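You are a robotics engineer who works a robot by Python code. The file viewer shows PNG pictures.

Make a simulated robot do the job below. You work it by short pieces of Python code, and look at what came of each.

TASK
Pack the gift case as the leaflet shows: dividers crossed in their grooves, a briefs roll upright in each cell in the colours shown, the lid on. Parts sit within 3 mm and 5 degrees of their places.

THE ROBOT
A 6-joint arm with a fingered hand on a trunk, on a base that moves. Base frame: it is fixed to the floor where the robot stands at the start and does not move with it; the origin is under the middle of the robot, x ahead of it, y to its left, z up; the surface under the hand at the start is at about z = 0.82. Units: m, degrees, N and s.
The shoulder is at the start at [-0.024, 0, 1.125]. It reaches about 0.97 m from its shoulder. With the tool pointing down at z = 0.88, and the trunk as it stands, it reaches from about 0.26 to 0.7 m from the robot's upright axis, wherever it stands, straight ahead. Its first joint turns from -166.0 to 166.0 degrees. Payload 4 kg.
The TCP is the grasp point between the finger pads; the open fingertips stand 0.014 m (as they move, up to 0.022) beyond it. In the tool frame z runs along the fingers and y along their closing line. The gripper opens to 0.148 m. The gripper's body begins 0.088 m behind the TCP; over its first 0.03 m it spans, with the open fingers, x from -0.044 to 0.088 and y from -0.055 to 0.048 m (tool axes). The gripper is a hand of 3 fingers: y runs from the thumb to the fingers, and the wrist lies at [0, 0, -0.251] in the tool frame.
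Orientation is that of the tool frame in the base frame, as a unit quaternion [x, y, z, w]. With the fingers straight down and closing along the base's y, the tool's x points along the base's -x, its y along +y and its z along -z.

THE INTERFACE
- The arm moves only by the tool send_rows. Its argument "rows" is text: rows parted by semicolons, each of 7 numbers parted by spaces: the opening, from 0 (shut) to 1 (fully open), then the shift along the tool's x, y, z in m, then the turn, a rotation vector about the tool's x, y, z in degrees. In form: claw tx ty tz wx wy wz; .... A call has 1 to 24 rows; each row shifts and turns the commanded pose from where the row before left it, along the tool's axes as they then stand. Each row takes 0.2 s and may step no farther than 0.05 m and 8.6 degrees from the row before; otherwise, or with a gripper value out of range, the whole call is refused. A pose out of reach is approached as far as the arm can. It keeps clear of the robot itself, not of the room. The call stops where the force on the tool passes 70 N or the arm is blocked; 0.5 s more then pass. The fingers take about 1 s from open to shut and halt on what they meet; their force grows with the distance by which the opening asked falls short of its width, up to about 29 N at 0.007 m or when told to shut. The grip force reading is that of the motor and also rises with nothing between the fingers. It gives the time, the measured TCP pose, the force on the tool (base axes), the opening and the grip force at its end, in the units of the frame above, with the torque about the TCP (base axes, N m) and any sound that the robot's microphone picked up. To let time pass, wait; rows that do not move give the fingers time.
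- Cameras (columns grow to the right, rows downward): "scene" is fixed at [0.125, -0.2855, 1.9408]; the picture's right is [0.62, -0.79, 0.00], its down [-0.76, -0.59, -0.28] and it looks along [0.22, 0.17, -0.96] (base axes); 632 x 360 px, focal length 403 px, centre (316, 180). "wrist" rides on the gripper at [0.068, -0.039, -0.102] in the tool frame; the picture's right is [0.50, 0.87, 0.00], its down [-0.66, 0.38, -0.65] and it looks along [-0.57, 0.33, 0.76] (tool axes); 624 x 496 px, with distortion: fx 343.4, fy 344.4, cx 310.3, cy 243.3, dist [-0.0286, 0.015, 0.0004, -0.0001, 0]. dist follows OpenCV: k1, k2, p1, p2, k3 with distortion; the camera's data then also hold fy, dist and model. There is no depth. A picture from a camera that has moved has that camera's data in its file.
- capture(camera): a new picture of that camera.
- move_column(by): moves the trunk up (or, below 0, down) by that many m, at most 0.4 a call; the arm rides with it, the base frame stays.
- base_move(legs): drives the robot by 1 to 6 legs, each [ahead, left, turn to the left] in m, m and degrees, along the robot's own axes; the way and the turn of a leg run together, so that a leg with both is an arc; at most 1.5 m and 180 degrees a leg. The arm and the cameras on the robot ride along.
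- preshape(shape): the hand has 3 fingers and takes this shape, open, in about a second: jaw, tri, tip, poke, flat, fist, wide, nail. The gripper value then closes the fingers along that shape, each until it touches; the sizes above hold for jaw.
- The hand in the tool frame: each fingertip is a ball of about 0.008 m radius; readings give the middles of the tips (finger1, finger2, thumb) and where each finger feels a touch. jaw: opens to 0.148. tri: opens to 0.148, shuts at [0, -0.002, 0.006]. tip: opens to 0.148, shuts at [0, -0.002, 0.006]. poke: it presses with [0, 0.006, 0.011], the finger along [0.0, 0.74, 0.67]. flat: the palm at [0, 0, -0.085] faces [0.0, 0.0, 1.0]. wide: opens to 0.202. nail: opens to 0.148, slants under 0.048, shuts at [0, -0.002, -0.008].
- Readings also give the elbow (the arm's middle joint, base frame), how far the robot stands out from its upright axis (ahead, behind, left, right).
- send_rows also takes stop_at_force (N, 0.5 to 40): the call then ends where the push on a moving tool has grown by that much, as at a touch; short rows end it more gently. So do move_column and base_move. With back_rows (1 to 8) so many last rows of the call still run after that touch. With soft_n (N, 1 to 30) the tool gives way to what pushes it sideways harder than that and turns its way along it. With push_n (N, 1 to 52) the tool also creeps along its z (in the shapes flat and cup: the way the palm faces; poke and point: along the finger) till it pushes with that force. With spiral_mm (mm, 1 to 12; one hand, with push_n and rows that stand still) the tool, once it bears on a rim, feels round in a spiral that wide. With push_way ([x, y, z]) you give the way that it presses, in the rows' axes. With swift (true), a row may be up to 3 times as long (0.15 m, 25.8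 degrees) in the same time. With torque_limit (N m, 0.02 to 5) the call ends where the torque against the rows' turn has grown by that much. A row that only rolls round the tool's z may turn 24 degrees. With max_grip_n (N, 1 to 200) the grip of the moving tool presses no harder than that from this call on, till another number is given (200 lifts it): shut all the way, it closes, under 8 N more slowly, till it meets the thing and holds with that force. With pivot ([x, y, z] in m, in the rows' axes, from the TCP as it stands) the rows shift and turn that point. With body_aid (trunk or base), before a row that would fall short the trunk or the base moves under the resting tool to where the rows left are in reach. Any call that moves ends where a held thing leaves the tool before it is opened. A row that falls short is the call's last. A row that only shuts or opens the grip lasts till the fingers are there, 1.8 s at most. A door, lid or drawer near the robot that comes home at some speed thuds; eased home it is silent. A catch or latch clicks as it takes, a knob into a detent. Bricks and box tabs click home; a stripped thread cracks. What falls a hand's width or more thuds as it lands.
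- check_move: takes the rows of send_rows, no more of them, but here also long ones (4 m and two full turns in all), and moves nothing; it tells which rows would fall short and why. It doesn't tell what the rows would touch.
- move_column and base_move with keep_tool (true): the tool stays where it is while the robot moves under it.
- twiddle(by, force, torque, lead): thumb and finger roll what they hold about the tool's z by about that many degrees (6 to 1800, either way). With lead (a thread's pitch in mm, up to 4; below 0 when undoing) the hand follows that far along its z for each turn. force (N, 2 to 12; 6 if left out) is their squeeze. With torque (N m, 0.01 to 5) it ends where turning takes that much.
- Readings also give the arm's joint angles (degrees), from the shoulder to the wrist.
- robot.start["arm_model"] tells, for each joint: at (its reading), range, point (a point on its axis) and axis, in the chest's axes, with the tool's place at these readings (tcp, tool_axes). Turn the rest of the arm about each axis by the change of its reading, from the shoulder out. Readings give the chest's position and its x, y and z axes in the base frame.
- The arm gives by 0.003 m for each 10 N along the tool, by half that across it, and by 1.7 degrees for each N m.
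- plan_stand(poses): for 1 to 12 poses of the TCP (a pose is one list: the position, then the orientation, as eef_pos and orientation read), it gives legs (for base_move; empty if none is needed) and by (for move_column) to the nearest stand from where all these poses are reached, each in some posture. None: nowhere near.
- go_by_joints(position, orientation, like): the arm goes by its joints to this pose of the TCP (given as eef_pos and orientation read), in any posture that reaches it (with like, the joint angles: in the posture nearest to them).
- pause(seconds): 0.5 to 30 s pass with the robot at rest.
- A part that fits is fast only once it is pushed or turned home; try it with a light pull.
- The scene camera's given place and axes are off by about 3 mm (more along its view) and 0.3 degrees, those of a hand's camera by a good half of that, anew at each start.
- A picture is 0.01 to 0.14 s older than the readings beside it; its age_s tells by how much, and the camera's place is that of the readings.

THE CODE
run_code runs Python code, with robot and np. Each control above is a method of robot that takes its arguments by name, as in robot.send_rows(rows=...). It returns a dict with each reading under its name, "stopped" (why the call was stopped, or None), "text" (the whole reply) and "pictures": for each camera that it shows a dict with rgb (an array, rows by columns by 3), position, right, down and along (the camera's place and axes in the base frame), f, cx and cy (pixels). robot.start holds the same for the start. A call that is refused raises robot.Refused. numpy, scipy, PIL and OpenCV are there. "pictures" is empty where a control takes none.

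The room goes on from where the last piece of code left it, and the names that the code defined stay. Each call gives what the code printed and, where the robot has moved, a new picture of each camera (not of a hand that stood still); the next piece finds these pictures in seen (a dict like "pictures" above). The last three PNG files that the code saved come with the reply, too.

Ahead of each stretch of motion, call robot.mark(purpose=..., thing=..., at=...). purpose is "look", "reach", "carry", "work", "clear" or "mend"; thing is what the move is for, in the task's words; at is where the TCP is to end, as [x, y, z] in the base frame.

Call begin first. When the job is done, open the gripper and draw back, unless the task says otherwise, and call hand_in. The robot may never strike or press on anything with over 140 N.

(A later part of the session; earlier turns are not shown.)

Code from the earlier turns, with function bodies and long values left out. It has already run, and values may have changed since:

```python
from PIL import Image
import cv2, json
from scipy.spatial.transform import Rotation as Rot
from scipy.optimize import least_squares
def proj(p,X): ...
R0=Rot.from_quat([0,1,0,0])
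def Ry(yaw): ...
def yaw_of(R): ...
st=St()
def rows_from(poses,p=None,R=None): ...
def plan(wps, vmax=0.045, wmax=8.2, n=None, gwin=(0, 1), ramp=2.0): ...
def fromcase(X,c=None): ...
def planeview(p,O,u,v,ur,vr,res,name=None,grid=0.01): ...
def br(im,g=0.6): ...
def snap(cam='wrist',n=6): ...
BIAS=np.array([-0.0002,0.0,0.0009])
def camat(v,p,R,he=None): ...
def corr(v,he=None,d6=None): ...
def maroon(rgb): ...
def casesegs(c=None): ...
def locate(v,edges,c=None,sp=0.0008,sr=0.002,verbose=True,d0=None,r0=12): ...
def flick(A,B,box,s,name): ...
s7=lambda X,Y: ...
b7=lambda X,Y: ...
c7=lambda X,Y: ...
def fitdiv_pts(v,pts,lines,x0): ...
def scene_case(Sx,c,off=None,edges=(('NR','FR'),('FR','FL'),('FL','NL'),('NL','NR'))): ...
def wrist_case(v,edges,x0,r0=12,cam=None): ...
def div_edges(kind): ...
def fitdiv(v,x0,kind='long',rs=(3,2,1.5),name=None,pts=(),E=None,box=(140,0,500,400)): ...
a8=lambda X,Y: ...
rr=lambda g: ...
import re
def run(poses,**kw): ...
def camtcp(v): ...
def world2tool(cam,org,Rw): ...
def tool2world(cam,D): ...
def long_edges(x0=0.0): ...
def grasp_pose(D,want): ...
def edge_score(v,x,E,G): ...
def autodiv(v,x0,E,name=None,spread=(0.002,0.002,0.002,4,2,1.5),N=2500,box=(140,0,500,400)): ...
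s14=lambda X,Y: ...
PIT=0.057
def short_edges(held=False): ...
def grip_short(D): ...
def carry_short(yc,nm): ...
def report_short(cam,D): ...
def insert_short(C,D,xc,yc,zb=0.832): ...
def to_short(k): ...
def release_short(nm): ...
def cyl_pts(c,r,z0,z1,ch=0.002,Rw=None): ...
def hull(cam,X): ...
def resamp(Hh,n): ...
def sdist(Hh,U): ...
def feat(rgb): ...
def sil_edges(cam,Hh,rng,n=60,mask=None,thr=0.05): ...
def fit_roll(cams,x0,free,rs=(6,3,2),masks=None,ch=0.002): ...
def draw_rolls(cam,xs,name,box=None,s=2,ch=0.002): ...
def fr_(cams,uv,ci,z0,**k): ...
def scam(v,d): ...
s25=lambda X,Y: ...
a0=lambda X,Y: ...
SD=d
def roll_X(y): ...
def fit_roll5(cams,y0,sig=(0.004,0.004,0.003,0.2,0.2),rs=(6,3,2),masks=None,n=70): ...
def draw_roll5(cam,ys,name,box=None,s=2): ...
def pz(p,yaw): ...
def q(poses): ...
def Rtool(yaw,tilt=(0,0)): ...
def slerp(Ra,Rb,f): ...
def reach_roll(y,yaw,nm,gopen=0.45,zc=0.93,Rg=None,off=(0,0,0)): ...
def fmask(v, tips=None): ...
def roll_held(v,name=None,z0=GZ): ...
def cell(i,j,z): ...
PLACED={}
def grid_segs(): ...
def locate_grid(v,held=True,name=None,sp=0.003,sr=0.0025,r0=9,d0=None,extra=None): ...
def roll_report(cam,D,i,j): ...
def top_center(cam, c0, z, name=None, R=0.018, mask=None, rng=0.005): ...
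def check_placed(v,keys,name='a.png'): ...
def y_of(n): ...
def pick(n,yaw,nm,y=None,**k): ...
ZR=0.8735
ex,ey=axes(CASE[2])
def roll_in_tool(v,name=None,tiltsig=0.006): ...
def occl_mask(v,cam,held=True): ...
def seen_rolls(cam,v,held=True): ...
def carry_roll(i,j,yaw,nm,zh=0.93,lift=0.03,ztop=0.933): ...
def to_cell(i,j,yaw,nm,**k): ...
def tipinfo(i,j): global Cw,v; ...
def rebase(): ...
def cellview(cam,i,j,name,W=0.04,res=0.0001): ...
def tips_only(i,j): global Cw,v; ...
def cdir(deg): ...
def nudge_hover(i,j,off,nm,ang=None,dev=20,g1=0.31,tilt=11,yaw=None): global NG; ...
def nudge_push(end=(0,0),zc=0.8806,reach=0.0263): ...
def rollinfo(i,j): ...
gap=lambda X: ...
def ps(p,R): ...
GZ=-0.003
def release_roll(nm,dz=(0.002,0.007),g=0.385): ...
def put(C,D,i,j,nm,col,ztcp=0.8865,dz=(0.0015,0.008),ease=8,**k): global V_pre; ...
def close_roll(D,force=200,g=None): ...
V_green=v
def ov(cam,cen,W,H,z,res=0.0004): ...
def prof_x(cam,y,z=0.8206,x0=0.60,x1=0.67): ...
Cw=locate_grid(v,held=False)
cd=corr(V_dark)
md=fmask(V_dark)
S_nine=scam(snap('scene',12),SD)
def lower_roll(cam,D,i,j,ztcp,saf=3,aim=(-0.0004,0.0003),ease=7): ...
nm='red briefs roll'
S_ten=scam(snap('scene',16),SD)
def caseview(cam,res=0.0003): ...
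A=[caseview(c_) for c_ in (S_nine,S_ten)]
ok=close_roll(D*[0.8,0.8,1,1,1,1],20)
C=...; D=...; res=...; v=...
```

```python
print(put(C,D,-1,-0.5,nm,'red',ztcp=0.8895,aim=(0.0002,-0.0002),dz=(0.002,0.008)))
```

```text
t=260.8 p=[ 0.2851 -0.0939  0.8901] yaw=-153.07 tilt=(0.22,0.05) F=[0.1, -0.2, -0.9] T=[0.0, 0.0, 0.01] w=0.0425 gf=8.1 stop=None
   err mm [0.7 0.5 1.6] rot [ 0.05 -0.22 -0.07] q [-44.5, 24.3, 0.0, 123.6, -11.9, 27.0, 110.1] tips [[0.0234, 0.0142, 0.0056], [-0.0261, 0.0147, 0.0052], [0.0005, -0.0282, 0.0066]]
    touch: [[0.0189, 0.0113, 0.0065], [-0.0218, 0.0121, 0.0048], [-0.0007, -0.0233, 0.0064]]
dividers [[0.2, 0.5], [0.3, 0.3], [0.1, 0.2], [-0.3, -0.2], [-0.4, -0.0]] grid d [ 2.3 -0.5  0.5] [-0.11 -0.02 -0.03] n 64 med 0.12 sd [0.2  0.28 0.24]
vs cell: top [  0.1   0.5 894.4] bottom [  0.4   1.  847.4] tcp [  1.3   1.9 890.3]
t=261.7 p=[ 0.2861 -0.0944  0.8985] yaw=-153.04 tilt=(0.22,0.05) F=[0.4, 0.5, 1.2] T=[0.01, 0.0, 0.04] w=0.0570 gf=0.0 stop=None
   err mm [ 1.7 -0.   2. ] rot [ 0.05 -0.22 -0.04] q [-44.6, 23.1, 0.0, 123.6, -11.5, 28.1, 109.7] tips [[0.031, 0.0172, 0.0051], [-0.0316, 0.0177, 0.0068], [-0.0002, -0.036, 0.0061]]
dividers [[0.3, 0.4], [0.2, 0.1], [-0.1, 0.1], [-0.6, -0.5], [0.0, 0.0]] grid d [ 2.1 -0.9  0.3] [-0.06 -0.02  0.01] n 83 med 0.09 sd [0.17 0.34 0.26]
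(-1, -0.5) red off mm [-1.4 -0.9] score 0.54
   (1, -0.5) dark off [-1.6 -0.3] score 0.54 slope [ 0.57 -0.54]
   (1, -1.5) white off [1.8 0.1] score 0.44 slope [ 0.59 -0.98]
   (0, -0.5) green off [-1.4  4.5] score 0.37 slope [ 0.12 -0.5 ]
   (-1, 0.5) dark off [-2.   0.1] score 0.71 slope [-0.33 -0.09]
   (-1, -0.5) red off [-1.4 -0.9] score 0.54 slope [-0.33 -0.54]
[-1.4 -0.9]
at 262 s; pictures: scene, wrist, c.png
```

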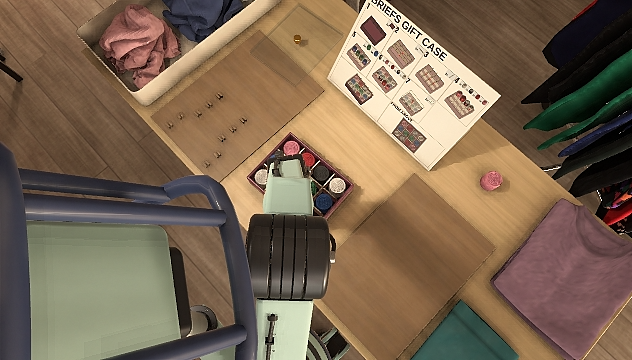

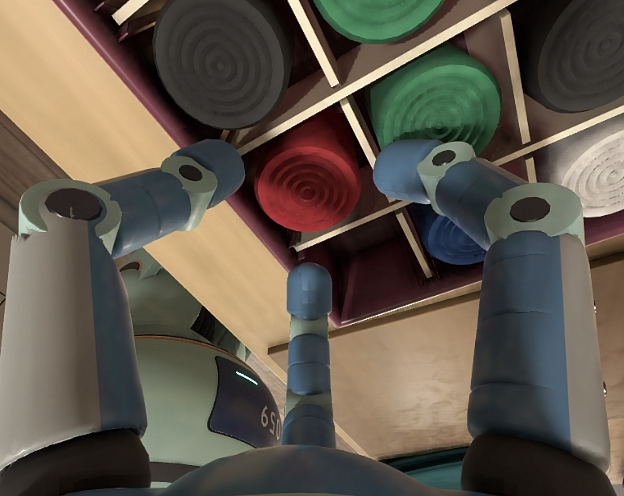

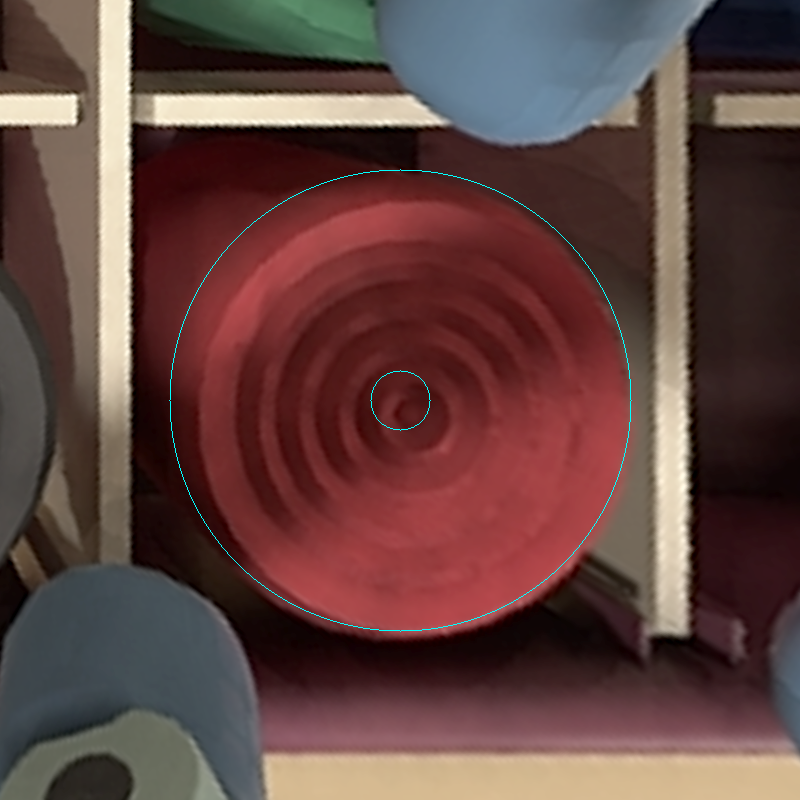

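```python
cg=corr(V_green); mg=fmask(V_green)
yp2,k,e=fit_roll5([cg,cd],y_of('pinkF'),sig=(0.004,0.004,0.0005,0.005,0.005),masks=[mg,md],n=100); print('pink',yp2,k,e)
yp=np.array([0.6825,-0.4895,0.8676,0,0]); rad=np.array([0.729,-0.15,0]); rad/=np.linalg.norm(rad); tl=np.cross([0,0,1],rad)
for lean in (3,5,6,7,8,10):
    Rg=Rot.from_rotvec(-tl*np.radians(lean))*Ry(-160); pg=yp[:3]-Rg.apply([0,0,GZ])-BIAS; up_=np.array([0,0,1.])
    t=robot.check_move(rows=rows_from([(pg+up_*0.05-rad*0.03,Rg,0.44),(pg+up_*0.028,Rg,0.44),(pg,Rg,0.44)]))['text']
    print(lean,Rg.apply([0,0,1]).round(2),t[:330].replace('\n',' | '))
```

```text
pink [ 0.6808 -0.4896  0.8674 -0.0023  0.0001] 98 0.3805042372768056
3 [ 0.05 -0.01 -1.  ] would fall short: row 2, 3 (row 2: the arm is stretched; short by 0.01 m and 0.0 degrees; no clear posture reaches the last pose from here; it does with the base 0.1 m ahead and 0.0 to the left; it does with the tool turned by [-6.0, -14.0, 0.0] degrees about the base axes; with body_aid the robot looks for a place from which th
5 [ 0.09 -0.02 -1.  ] every row is in reach | fingertips at the last pose, as now bent (base frame): [[0.721, -0.495, 0.862], [0.662, -0.517, 0.858], [0.674, -0.455, 0.857]]
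6 [ 0.1  -0.02 -0.99] every row is in reach | fingertips at the last pose, as now bent (base frame): [[0.721, -0.495, 0.863], [0.662, -0.517, 0.857], [0.674, -0.455, 0.857]]
7 [ 0.12 -0.02 -0.99] every row is in reach | fingertips at the last pose, as now bent (base frame): [[0.721, -0.495, 0.864], [0.663, -0.517, 0.857], [0.674, -0.455, 0.857]]
8 [ 0.14 -0.03 -0.99] every row is in reach | fingertips at the last pose, as now bent (base frame): [[0.721, -0.495, 0.864], [0.663, -0.517, 0.857], [0.674, -0.455, 0.857]]
10 [ 0.17 -0.03 -0.98] every row is in reach | fingertips at the last pose, as now bent (base frame): [[0.722, -0.495, 0.865], [0.663, -0.517, 0.856], [0.675, -0.455, 0.856]]
at 262 s; pictures: scene, wrist
```

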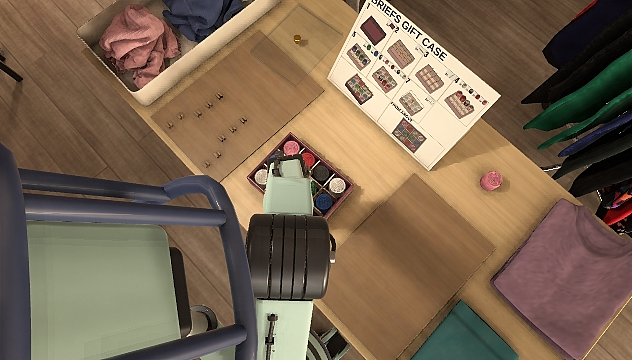

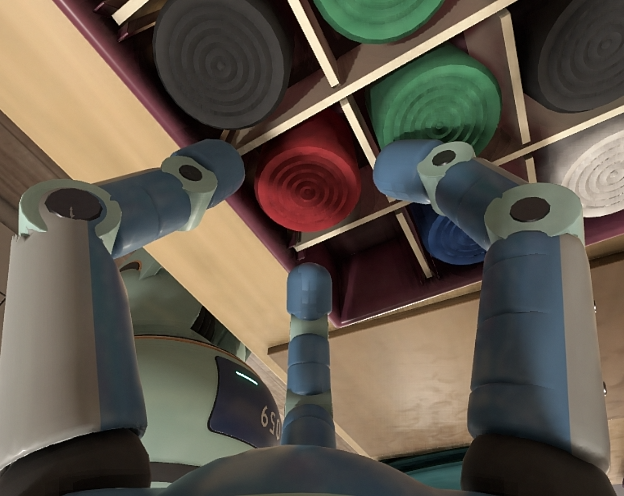

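```python
nm='pink briefs roll'
Rg=Rot.from_rotvec(-tl*np.radians(6.2))*Ry(-160)
pg=np.array([0.6808-0.0015,-0.4896,0.8676-0.0105])-Rg.apply([0,0,0.006])-BIAS; up_=-Rg.apply([0,0,1]); p_=st.p.copy()
robot.mark(purpose='reach',thing=nm,at=pg.tolist())
pl=plan([(np.r_[p_[:2],0.908],st.R,st.g),(np.r_[p_[:2]+[0.022,-0.034],0.922],slerp(st.R,Rg,0.05),0.41),(np.array([0.53,-0.42,0.922]),slerp(st.R,Rg,0.7),0.44),(pg+up_*0.048-rad*0.025,Rg,0.44),(pg+up_*0.027,Rg,0.44),(pg,Rg,0.44)],vmax=0.045,ramp=3)
t=robot.check_move(rows=rows_from(pl))['text']; print(len(pl),t)
if 'every row is in reach' in t:
    r=run(pl); v=snap(); cam=corr(v); m=fmask(v)
    y,k,e=fit_roll5([cam],np.array([0.6808,-0.4896,0.8676,0,0]),sig=(0.004,0.004,0.002,0.005,0.005),masks=[m],n=100); p,R=cam['T']
    tc=p+R.apply([0,0,0.006]); print(y,k,e,'tips centre vs roll top mm',((tc-y[:3])*1000).round(1)); draw_roll5(cam,[y],'a.png',(170,60,450,330),4)
```

```text
17 every row is in reach
fingertips at the last pose, as now bent (base frame): [[0.717, -0.495, 0.861], [0.658, -0.517, 0.856], [0.67, -0.455, 0.855]]
t=265.5 p=[ 0.6805 -0.4876  0.8636] yaw=-159.77 tilt=(6.05,-1.37) F=[0.1, -0.2, -0.9] T=[0.0, 0.05, 0.01] w=0.0640 gf=0.0 stop=None
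   err mm [1.6 1.9 1.4] rot [-0.13  0.01  0.07] q [4.2, 68.5, 0.0, 31.1, 0.5, 66.6, 57.7] tips [[0.034, 0.0198, 0.0064], [-0.0336, 0.0207, 0.0063], [-0.0003, -0.0397, 0.0056]]
[ 0.6807 -0.4896  0.8681  0.0008 -0.0002] 97 0.1607598689393197 tips centre vs roll top mm [ -0.5   0.8 -10.7]
at 265 s; pictures: scene, wrist, a.png
```

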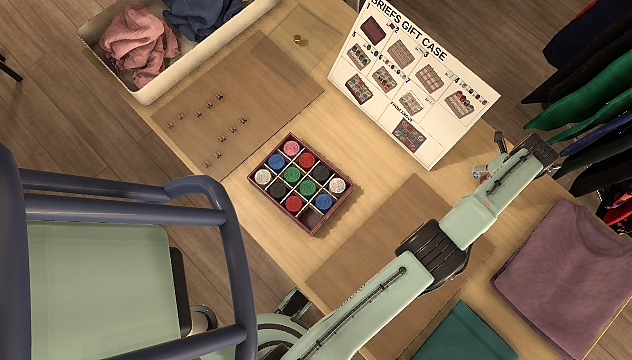

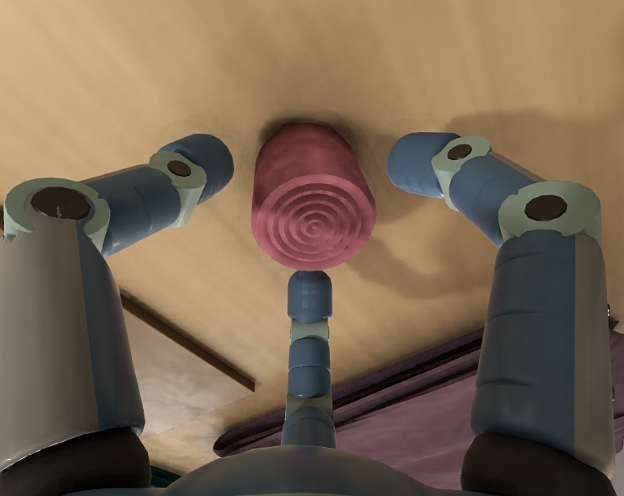

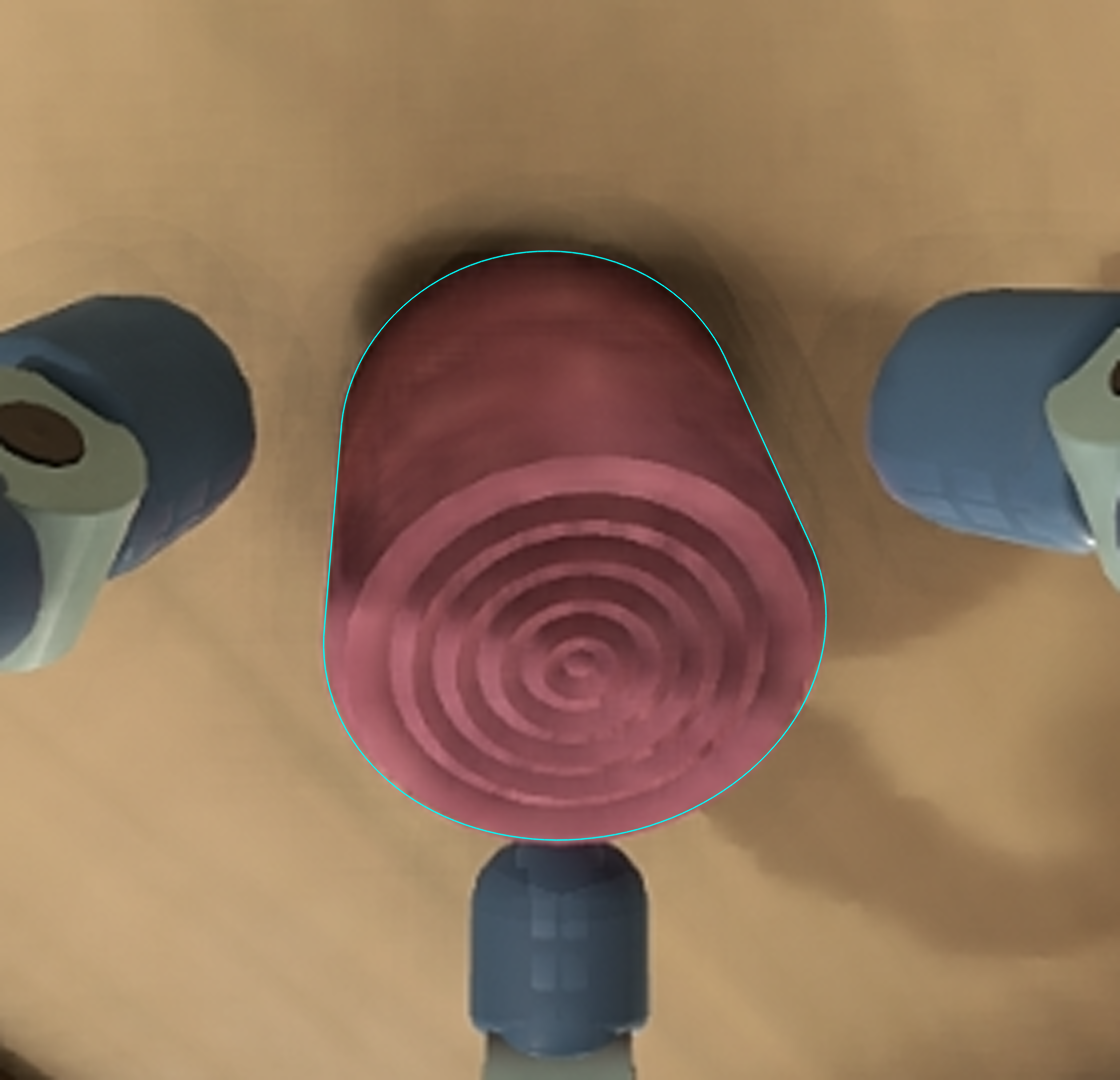

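```python
S_11=scam(snap('scene',16),SD)
D0=np.r_[R.inv().apply(y[:3]-p),(R.inv()*Ry(yaw_of(R))).as_rotvec()]; print(D0[:3]*1000,np.degrees(D0[3:]))
def roll_held2(v,Dg,name=None):
    cam=camat(v,np.zeros(3),R0); m=cv2.dilate(fmask(v).astype(np.uint8),np.ones((9,9)))>0; m[150:212]=True
    tips=np.array(v['tips']); cen=R0.apply(tips.mean(0))*0.6
    y0=np.r_[R0.apply(Dg[:3]),(R0*Rot.from_rotvec(Dg[3:])*R0.inv()).as_rotvec()[:2]]; y=y0.copy()
    for rg in (7,4,2):
        E=sil_edges(cam,hull(cam,roll_X(y)),rg,140,mask=m)
        def f(y):
            ax=Rot.from_rotvec([y[3],y[4],0]).apply([0,0,1]); c=y[:3]+ax*(-0.0055-y[2])/ax[2]
            return np.r_[sdist(hull(cam,roll_X(y)),E)/0.8,(c[:2]-cen[:2])/0.0005,(y[2]-y0[2])/0.002,(y[3:]-y0[3:])/0.08]
        o=least_squares(f,y,loss='soft_l1',x_scale=[.001,.001,.001,.02,.02]); y=o.x
    D=np.r_[R0.inv().apply(y[:3]),(R0.inv()*Rot.from_rotvec([y[3],y[4],0])*R0).as_rotvec()]
    print('held roll top',(D[:3]*1000).round(1),'tilt',np.degrees(D[3:5]).round(1),'n',len(E),'med',np.median(np.abs(o.fun[:len(E)])*0.8).round(2))
    if name: draw_roll5(cam,[y],name,(170,60,450,330),4)
    return D
r=run([(st.p,st.R,0.0)],max_grip_n=20); v=snap(); D=roll_held2(v,D0,'a.png')
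```

```text
[ 1.1707  1.5762 -4.5836] [ 3.3178 -5.2203 -0.1513]
t=266.8 p=[ 0.6805 -0.4877  0.8636] yaw=-159.65 tilt=(6.17,-1.34) F=[-1.0, -1.2, -0.1] T=[-0.01, 0.0, -0.02] w=0.0424 gf=20.1 stop=None
   err mm [1.6 1.8 1.4] rot [-0.12 -0.1   0.18] q [4.2, 68.4, 0.0, 31.2, 0.6, 66.5, 57.7] tips [[0.0247, 0.014, 0.0047], [-0.025, 0.0154, 0.006], [-0.0002, -0.0276, 0.0059]]
    mean force: [-0.09, -0.03, 0.27]
    touch: [[0.0209, 0.0119, 0.005], [-0.0208, 0.0111, 0.0059], [-0.0013, -0.023, 0.006]]
held roll top [ 0.4  1.1 -5. ] tilt [ 3.1 -4.3] n 78 med 0.14
at 267 s; pictures: scene, wrist, a.png
```

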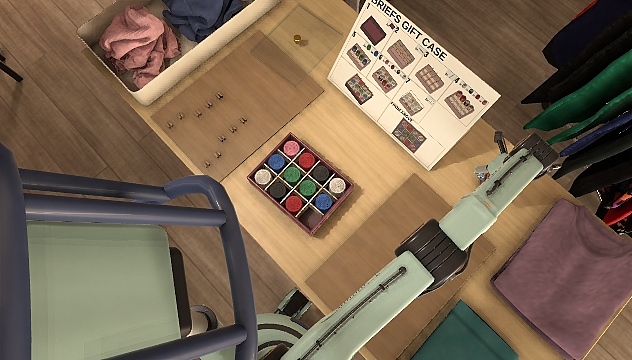

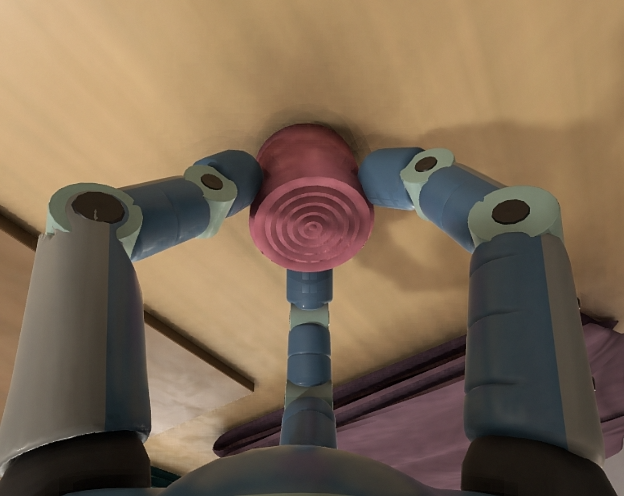

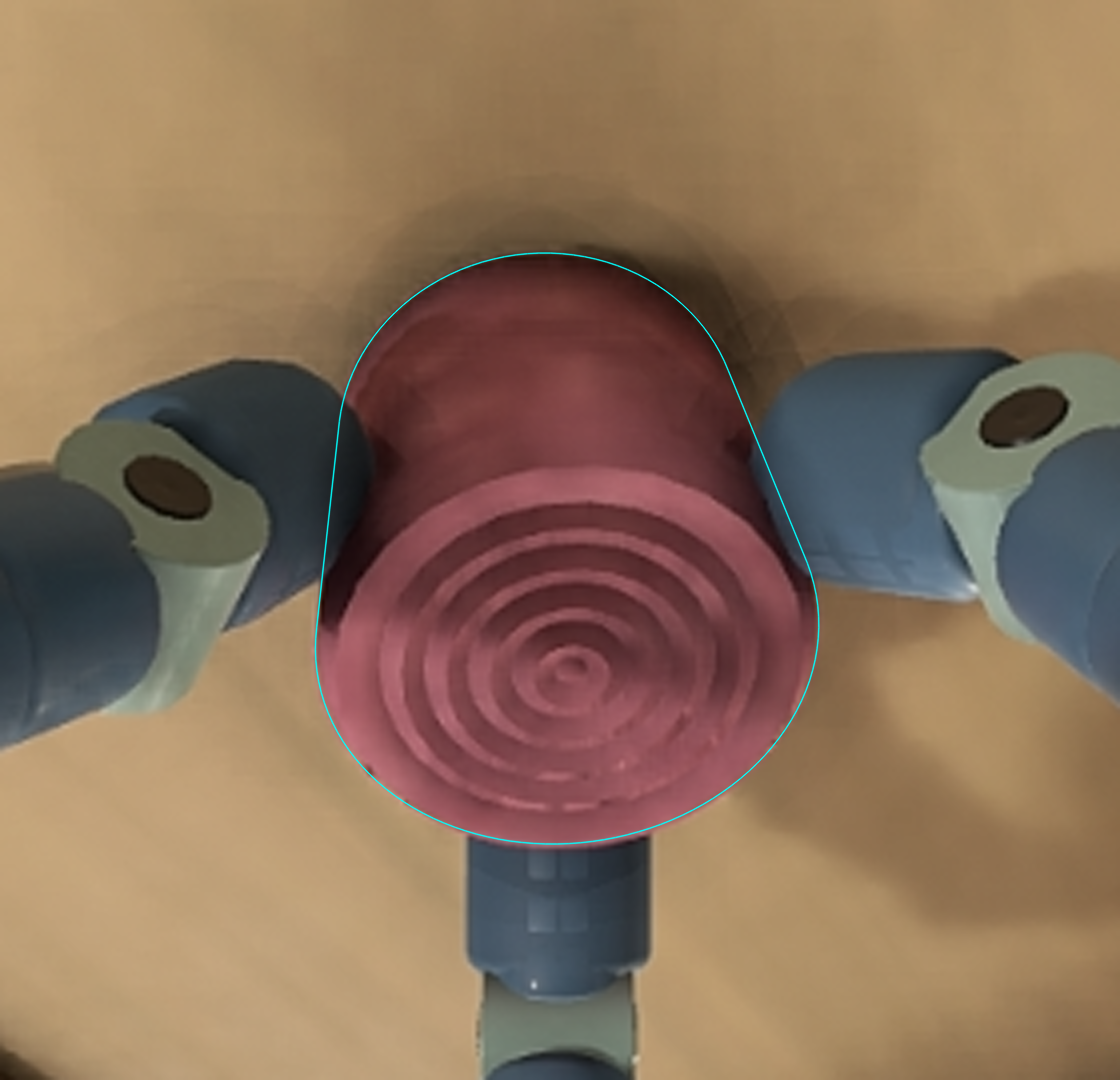

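```python
RT=Ry(-168)*Rot.from_rotvec(D[3:]).inv(); p_=st.p.copy()
top=cell(-1,-1.5,0.9355); tg=top-RT.apply(D[:3])+[-0.0015,0.0008,0]
robot.mark(purpose='carry',thing=nm,at=[tg[0],tg[1],0.893])
dd_=np.r_[tg[:2]-[0.53,-0.42],0]; dd_/=np.linalg.norm(dd_)
pl=plan([(p_+[0,0,0.022]-rad*0.003,st.R,0),(np.r_[p_[:2],0.925]-rad*0.05,slerp(st.R,RT,0.1),0),(np.array([0.53,-0.42,0.932]),slerp(st.R,RT,0.4),0),(np.r_[tg[:2],0.934]-dd_*0.04,slerp(st.R,RT,0.97),0),(tg,RT,0)],vmax=0.036,ramp=3)
t=robot.check_move(rows=rows_from(pl))['text']; print(len(pl),t)
if 'every row is in reach' in t:
    r=run(pl)
    if not r['stopped']:
        v=snap(); D=roll_held2(v,D,'a.png'); C=locate_grid(v,name='b.png'); roll_report(C,D,-1,-1.5); seen_rolls(C,v)
```

```text
19 every row is in reach
fingertips at the last pose, as now bent (base frame): [[0.31, -0.16, 0.929], [0.262, -0.172, 0.924], [0.277, -0.125, 0.924]]
t=271.0 p=[ 0.283  -0.1522  0.9309] yaw=-167.58 tilt=(4.85,-2.24) F=[0.4, 0.6, 0.4] T=[-0.01, 0.0, 0.0] w=0.0426 gf=19.6 stop=None
   err mm [ 2.3 -0.4  0.5] rot [-0.15 -0.03  0.29] q [-41.2, 13.8, 0.0, 131.6, -21.0, 27.6, 129.3] tips [[0.0247, 0.014, 0.0047], [-0.0243, 0.0147, 0.0048], [0.0007, -0.0277, 0.0055]]
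    touch: [[0.0207, 0.0116, 0.0053], [-0.0198, 0.0121, 0.005], [-0.0015, -0.0231, 0.005]]
held roll top [ 0.5  1.2 -5.5] tilt [ 2.5 -3.6] n 79 med 0.24
dividers [[0.3, 0.3], [0.0, 0.0], [0.0, -0.2], [-0.4, -0.1], [0.0, 0.0]] grid d [ 2.  -1.2  0.8] [-0.01 -0.    0.04] n 64 med 0.14 sd [0.2  0.22 0.33]
vs cell: top [  1.1  -0.4 937.4] bottom [  1.7  -0.8 890.4] tcp [  0.8   0.4 931.8]
   (0, -1.5) blue off [-0.5 -1.5] score 0.66 slope [ 0.06 -0.37]
   (-1, -0.5) red off [-1.3 -0.9] score 0.67 slope [-0.3  -0.02]
at 271 s; pictures: scene, wrist, a.png, b.png
```

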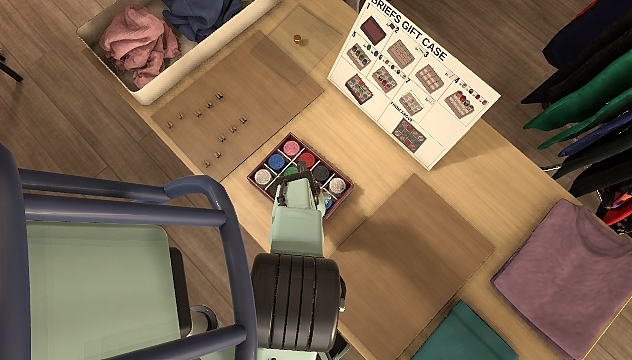

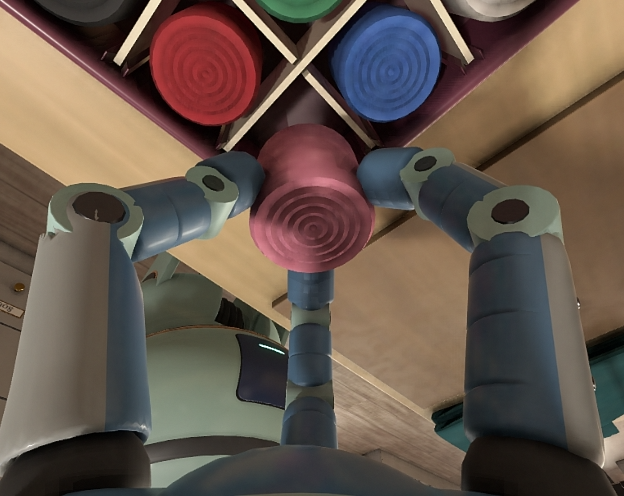

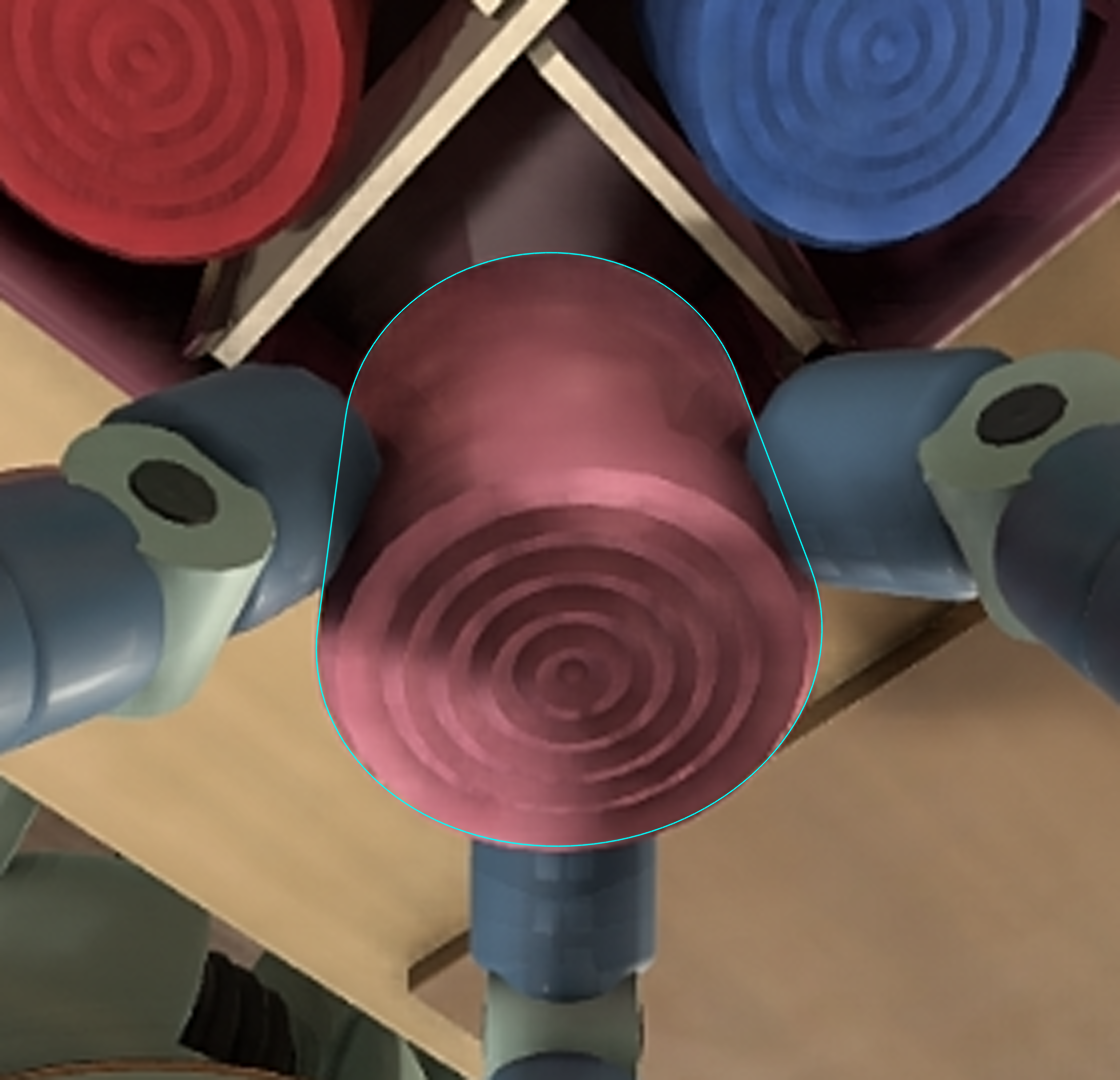

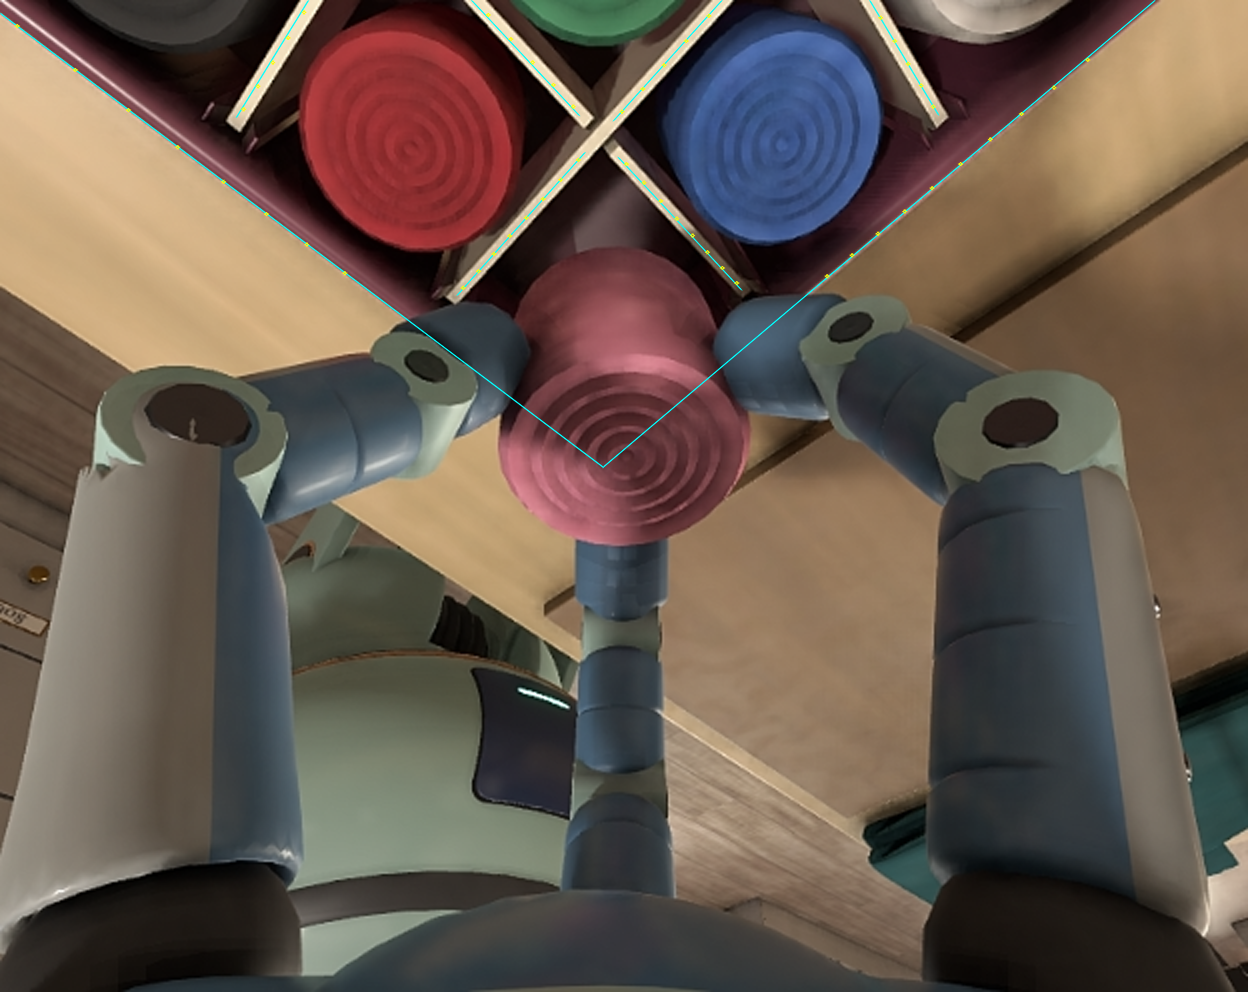

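```python
Dq=D*[1,1,1,0.92,0.92,1]; aim=np.array([0.0011,0.0011])
r=lower_roll(C,Dq,-1,-1.5,0.8928,aim=aim,ease=8)
v=V_pre=snap(); C2=locate_grid(v); t,b=roll_report(C2,Dq,-1,-1.5)
if np.hypot(*((t+b)[:2]/2-aim))<0.002 and C2['T'][0][2]<0.898:
    r=release_roll(nm,(0.002,0.008)); PLACED[(-1,-1.5)]='pink'
    v=snap(); C3,o=check_placed(v,[(-1,-1.5)],None); cellview(C3,-1,-1.5,'c.png'); seen_rolls(C3,v,False)
```

```text
t=272.9 p=[ 0.2816 -0.1487  0.8909] yaw=-167.99 tilt=(3.84,-1.44) F=[0.0, -0.1, -0.3] T=[-0.01, 0.01, 0.0] w=0.0421 gf=8.3 stop=None
   err mm [ 0.9  1.5 -0.5] rot [-0.01 -0.03 -0.04] q [-40.0, 19.7, 0.0, 131.9, -22.8, 21.5, 131.0] tips [[0.0253, 0.0144, 0.0055], [-0.0248, 0.0143, 0.0054], [-0.0001, -0.0295, 0.0052]]
    touch: [[0.0206, 0.011, 0.0057], [-0.0209, 0.0111, 0.0062], [-0.0009, -0.0237, 0.0056]]
dividers [[0.3, 0.2], [0.1, 0.0], [0.0, 0.0], [-0.4, -0.1], [0.0, 0.0]] grid d [ 3.1 -1.3  0.8] [-0.01 -0.   -0.  ] n 48 med 0.10 sd [0.19 0.21 0.24]
vs cell: top [  1.9   1.4 898.4] bottom [  1.9   1.6 851.4] tcp [  1.5   2.4 892.9]
t=273.8 p=[ 0.283  -0.1499  0.9   ] yaw=-168.10 tilt=(3.95,-1.43) F=[-0.1, -0.1, 0.5] T=[0.0, 0.0, 0.04] w=0.0567 gf=0.1 stop=None
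   err mm [2.3 0.3 0.6] rot [ 0.   -0.14 -0.16] q [-40.1, 18.5, 0.0, 131.9, -21.8, 22.6, 130.0] tips [[0.0314, 0.0176, 0.0063], [-0.0321, 0.0183, 0.0052], [-0.0001, -0.037, 0.0061]]
dividers [[0.3, 0.2], [-0.1, -0.0], [-0.2, -0.1], [0.0, 0.0], [0.0, 0.0]] grid d [ 2.1 -1.7  0.3] [-0.01  0.01  0.09] n 58 med 0.09 sd [0.18 0.22 0.27]
(-1, -1.5) pink off mm [0.7 1.5] score 0.44
   (0, -1.5) blue off [-0.5 -1.3] score 0.63 slope [ 0.06 -0.45]
   (-1, -0.5) red off [-1.6 -0.8] score 0.64 slope [-0.38 -0.02]
   (-1, -1.5) pink off [0.7 1.5] score 0.44 slope [-0.37 -0.43]
at 274 s; pictures: scene, wrist, c.png
```

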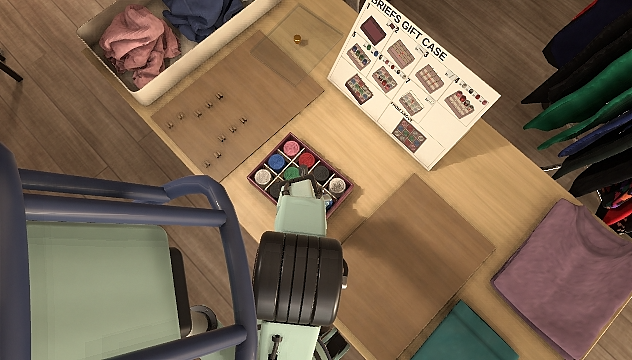

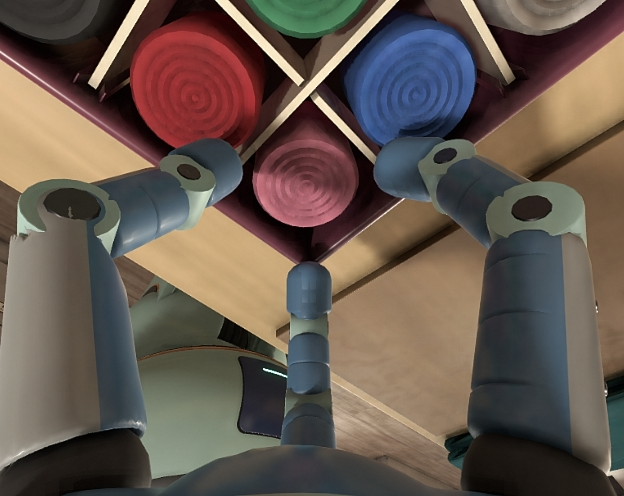

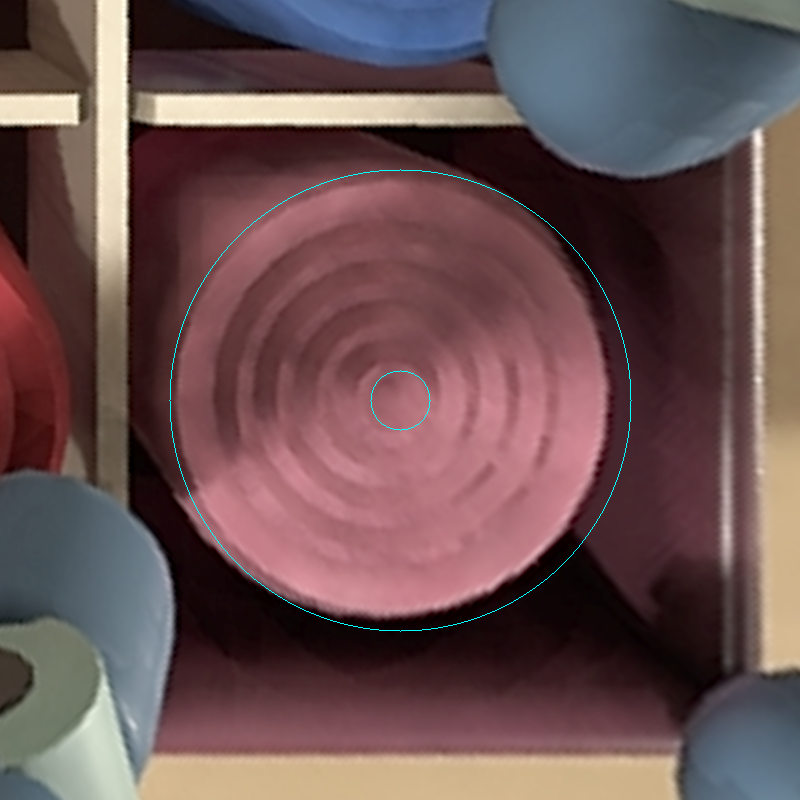

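```python
cs=scam(snap('scene',24),SD)
im=planeview(cs,np.array([0.70,0.24,0.828]),np.array([0,-1.,0]),np.array([1.,0,0]),(-0.2,0.2),(-0.2,0.2),0.0004,grid=0)
f=im.astype(float); lo,hi=np.percentile(f,3),np.percentile(f,90); im2=np.clip((f-lo)/(hi-lo),0,1)**1.0*255
Image.fromarray(im2.astype(np.uint8)).save('a.png')
Image.fromarray(cv2.resize(cs['rgb'][0:100,240:360],None,fx=11,fy=11,interpolation=cv2.INTER_CUBIC)).save('b.png')
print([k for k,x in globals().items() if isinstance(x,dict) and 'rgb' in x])
```

```text
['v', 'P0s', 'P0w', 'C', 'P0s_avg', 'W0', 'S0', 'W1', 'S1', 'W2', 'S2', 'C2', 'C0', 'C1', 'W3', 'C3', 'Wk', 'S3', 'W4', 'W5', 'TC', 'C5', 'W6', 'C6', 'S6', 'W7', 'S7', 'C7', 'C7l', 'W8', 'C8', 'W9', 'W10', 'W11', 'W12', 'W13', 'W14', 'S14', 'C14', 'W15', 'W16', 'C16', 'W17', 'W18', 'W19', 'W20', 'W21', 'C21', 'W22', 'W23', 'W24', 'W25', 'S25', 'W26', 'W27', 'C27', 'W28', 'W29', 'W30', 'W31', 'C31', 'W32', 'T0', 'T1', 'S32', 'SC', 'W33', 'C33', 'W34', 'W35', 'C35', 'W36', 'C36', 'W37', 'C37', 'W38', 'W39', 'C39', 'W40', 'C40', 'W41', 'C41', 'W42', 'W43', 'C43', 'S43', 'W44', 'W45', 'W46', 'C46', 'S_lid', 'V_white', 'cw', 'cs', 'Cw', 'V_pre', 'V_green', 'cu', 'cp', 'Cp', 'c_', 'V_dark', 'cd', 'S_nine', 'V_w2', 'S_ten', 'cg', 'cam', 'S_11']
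at 274 s; pictures: a.png, b.png
```

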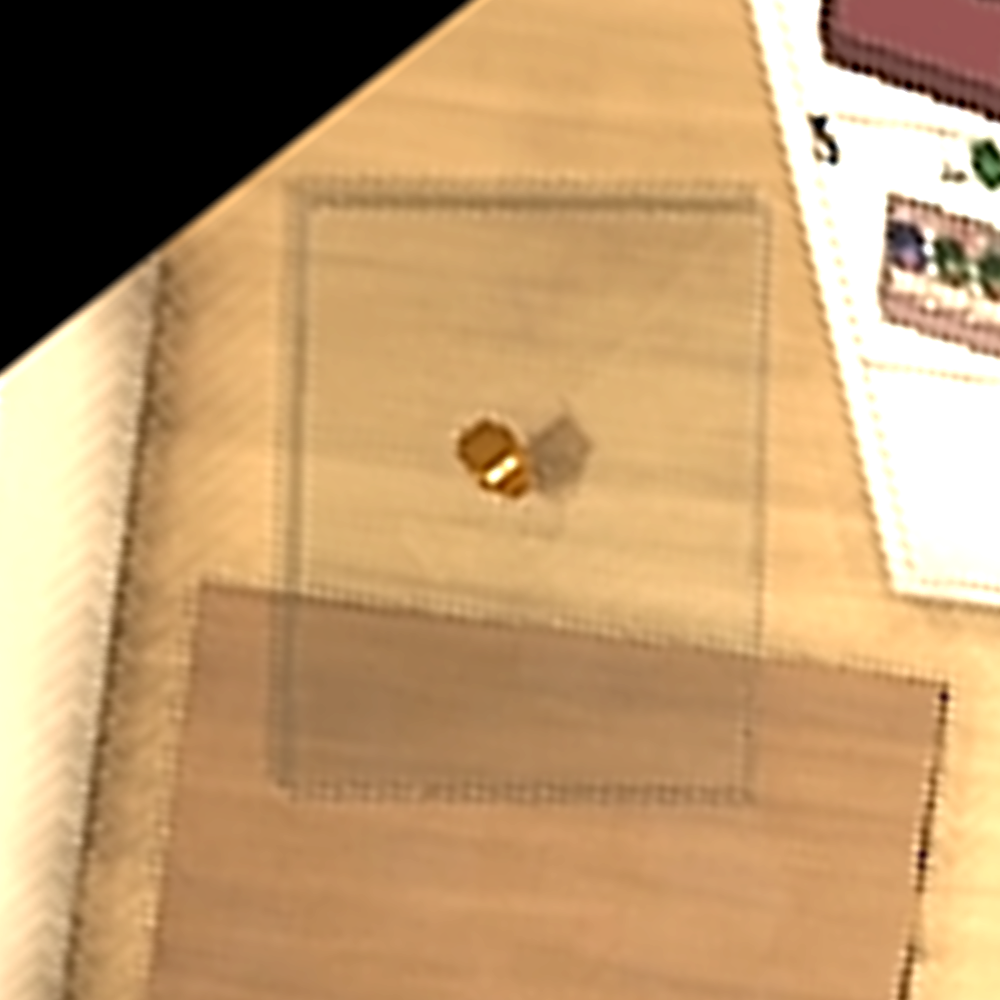

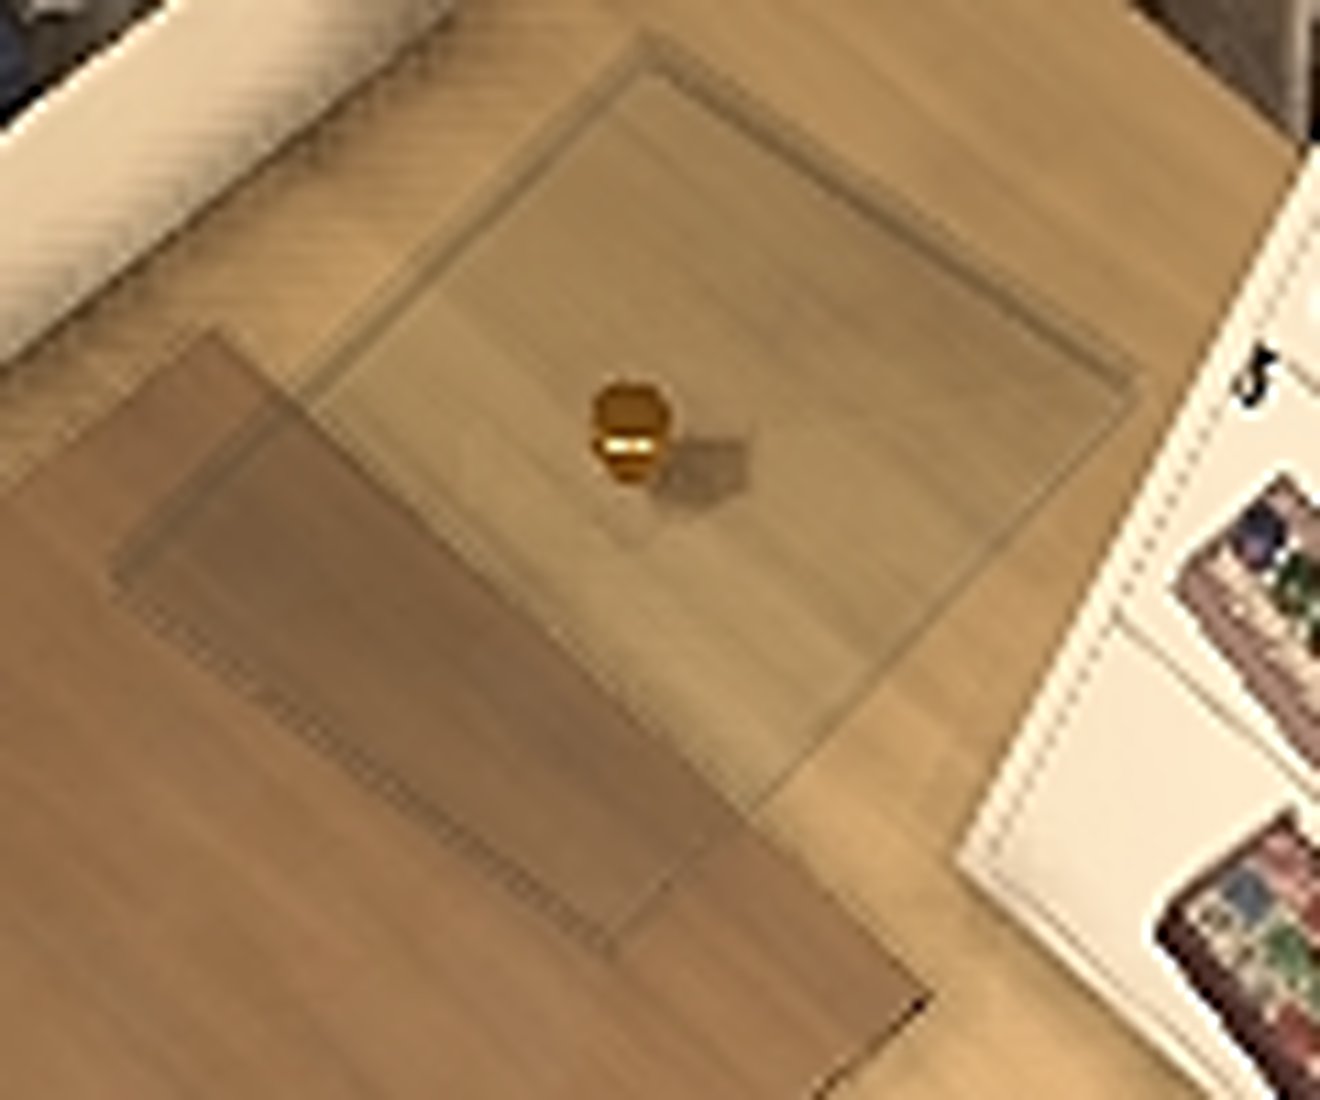

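```python
K=np.array([0.705,0.238,0.845]); L_=[]
for k,x in list(globals().items()):
    if isinstance(x,dict) and 'rgb' in x and 'dist' in x and re.fullmatch(r'W\d+|P0w|Wk',k):
        try:
            c_=corr(x); d_=(K-c_['position']); dep=d_@c_['along']; u=proj(c_,K)
            if dep>0.3*np.linalg.norm(d_) and -40<u[0]<660 and 0<u[1]<470: L_.append((np.linalg.norm(d_),k,u.round()))
        except Exception as e: pass
L_.sort(); print(L_)
ims=[globals()[k]['rgb'] for _,k,_ in L_[:6]]
while len(ims)<6: ims.append(ims[0]*0)
Image.fromarray(br(np.vstack([np.hstack(ims[:3]),np.hstack(ims[3:])]),0.85)).save('a.png')
```

```text
[(np.float64(0.6504477377704468), 'W1', array([548., 340.])), (np.float64(0.8427543794682648), 'W0', array([395., 379.]))]
at 274 s; pictures: a.png
```

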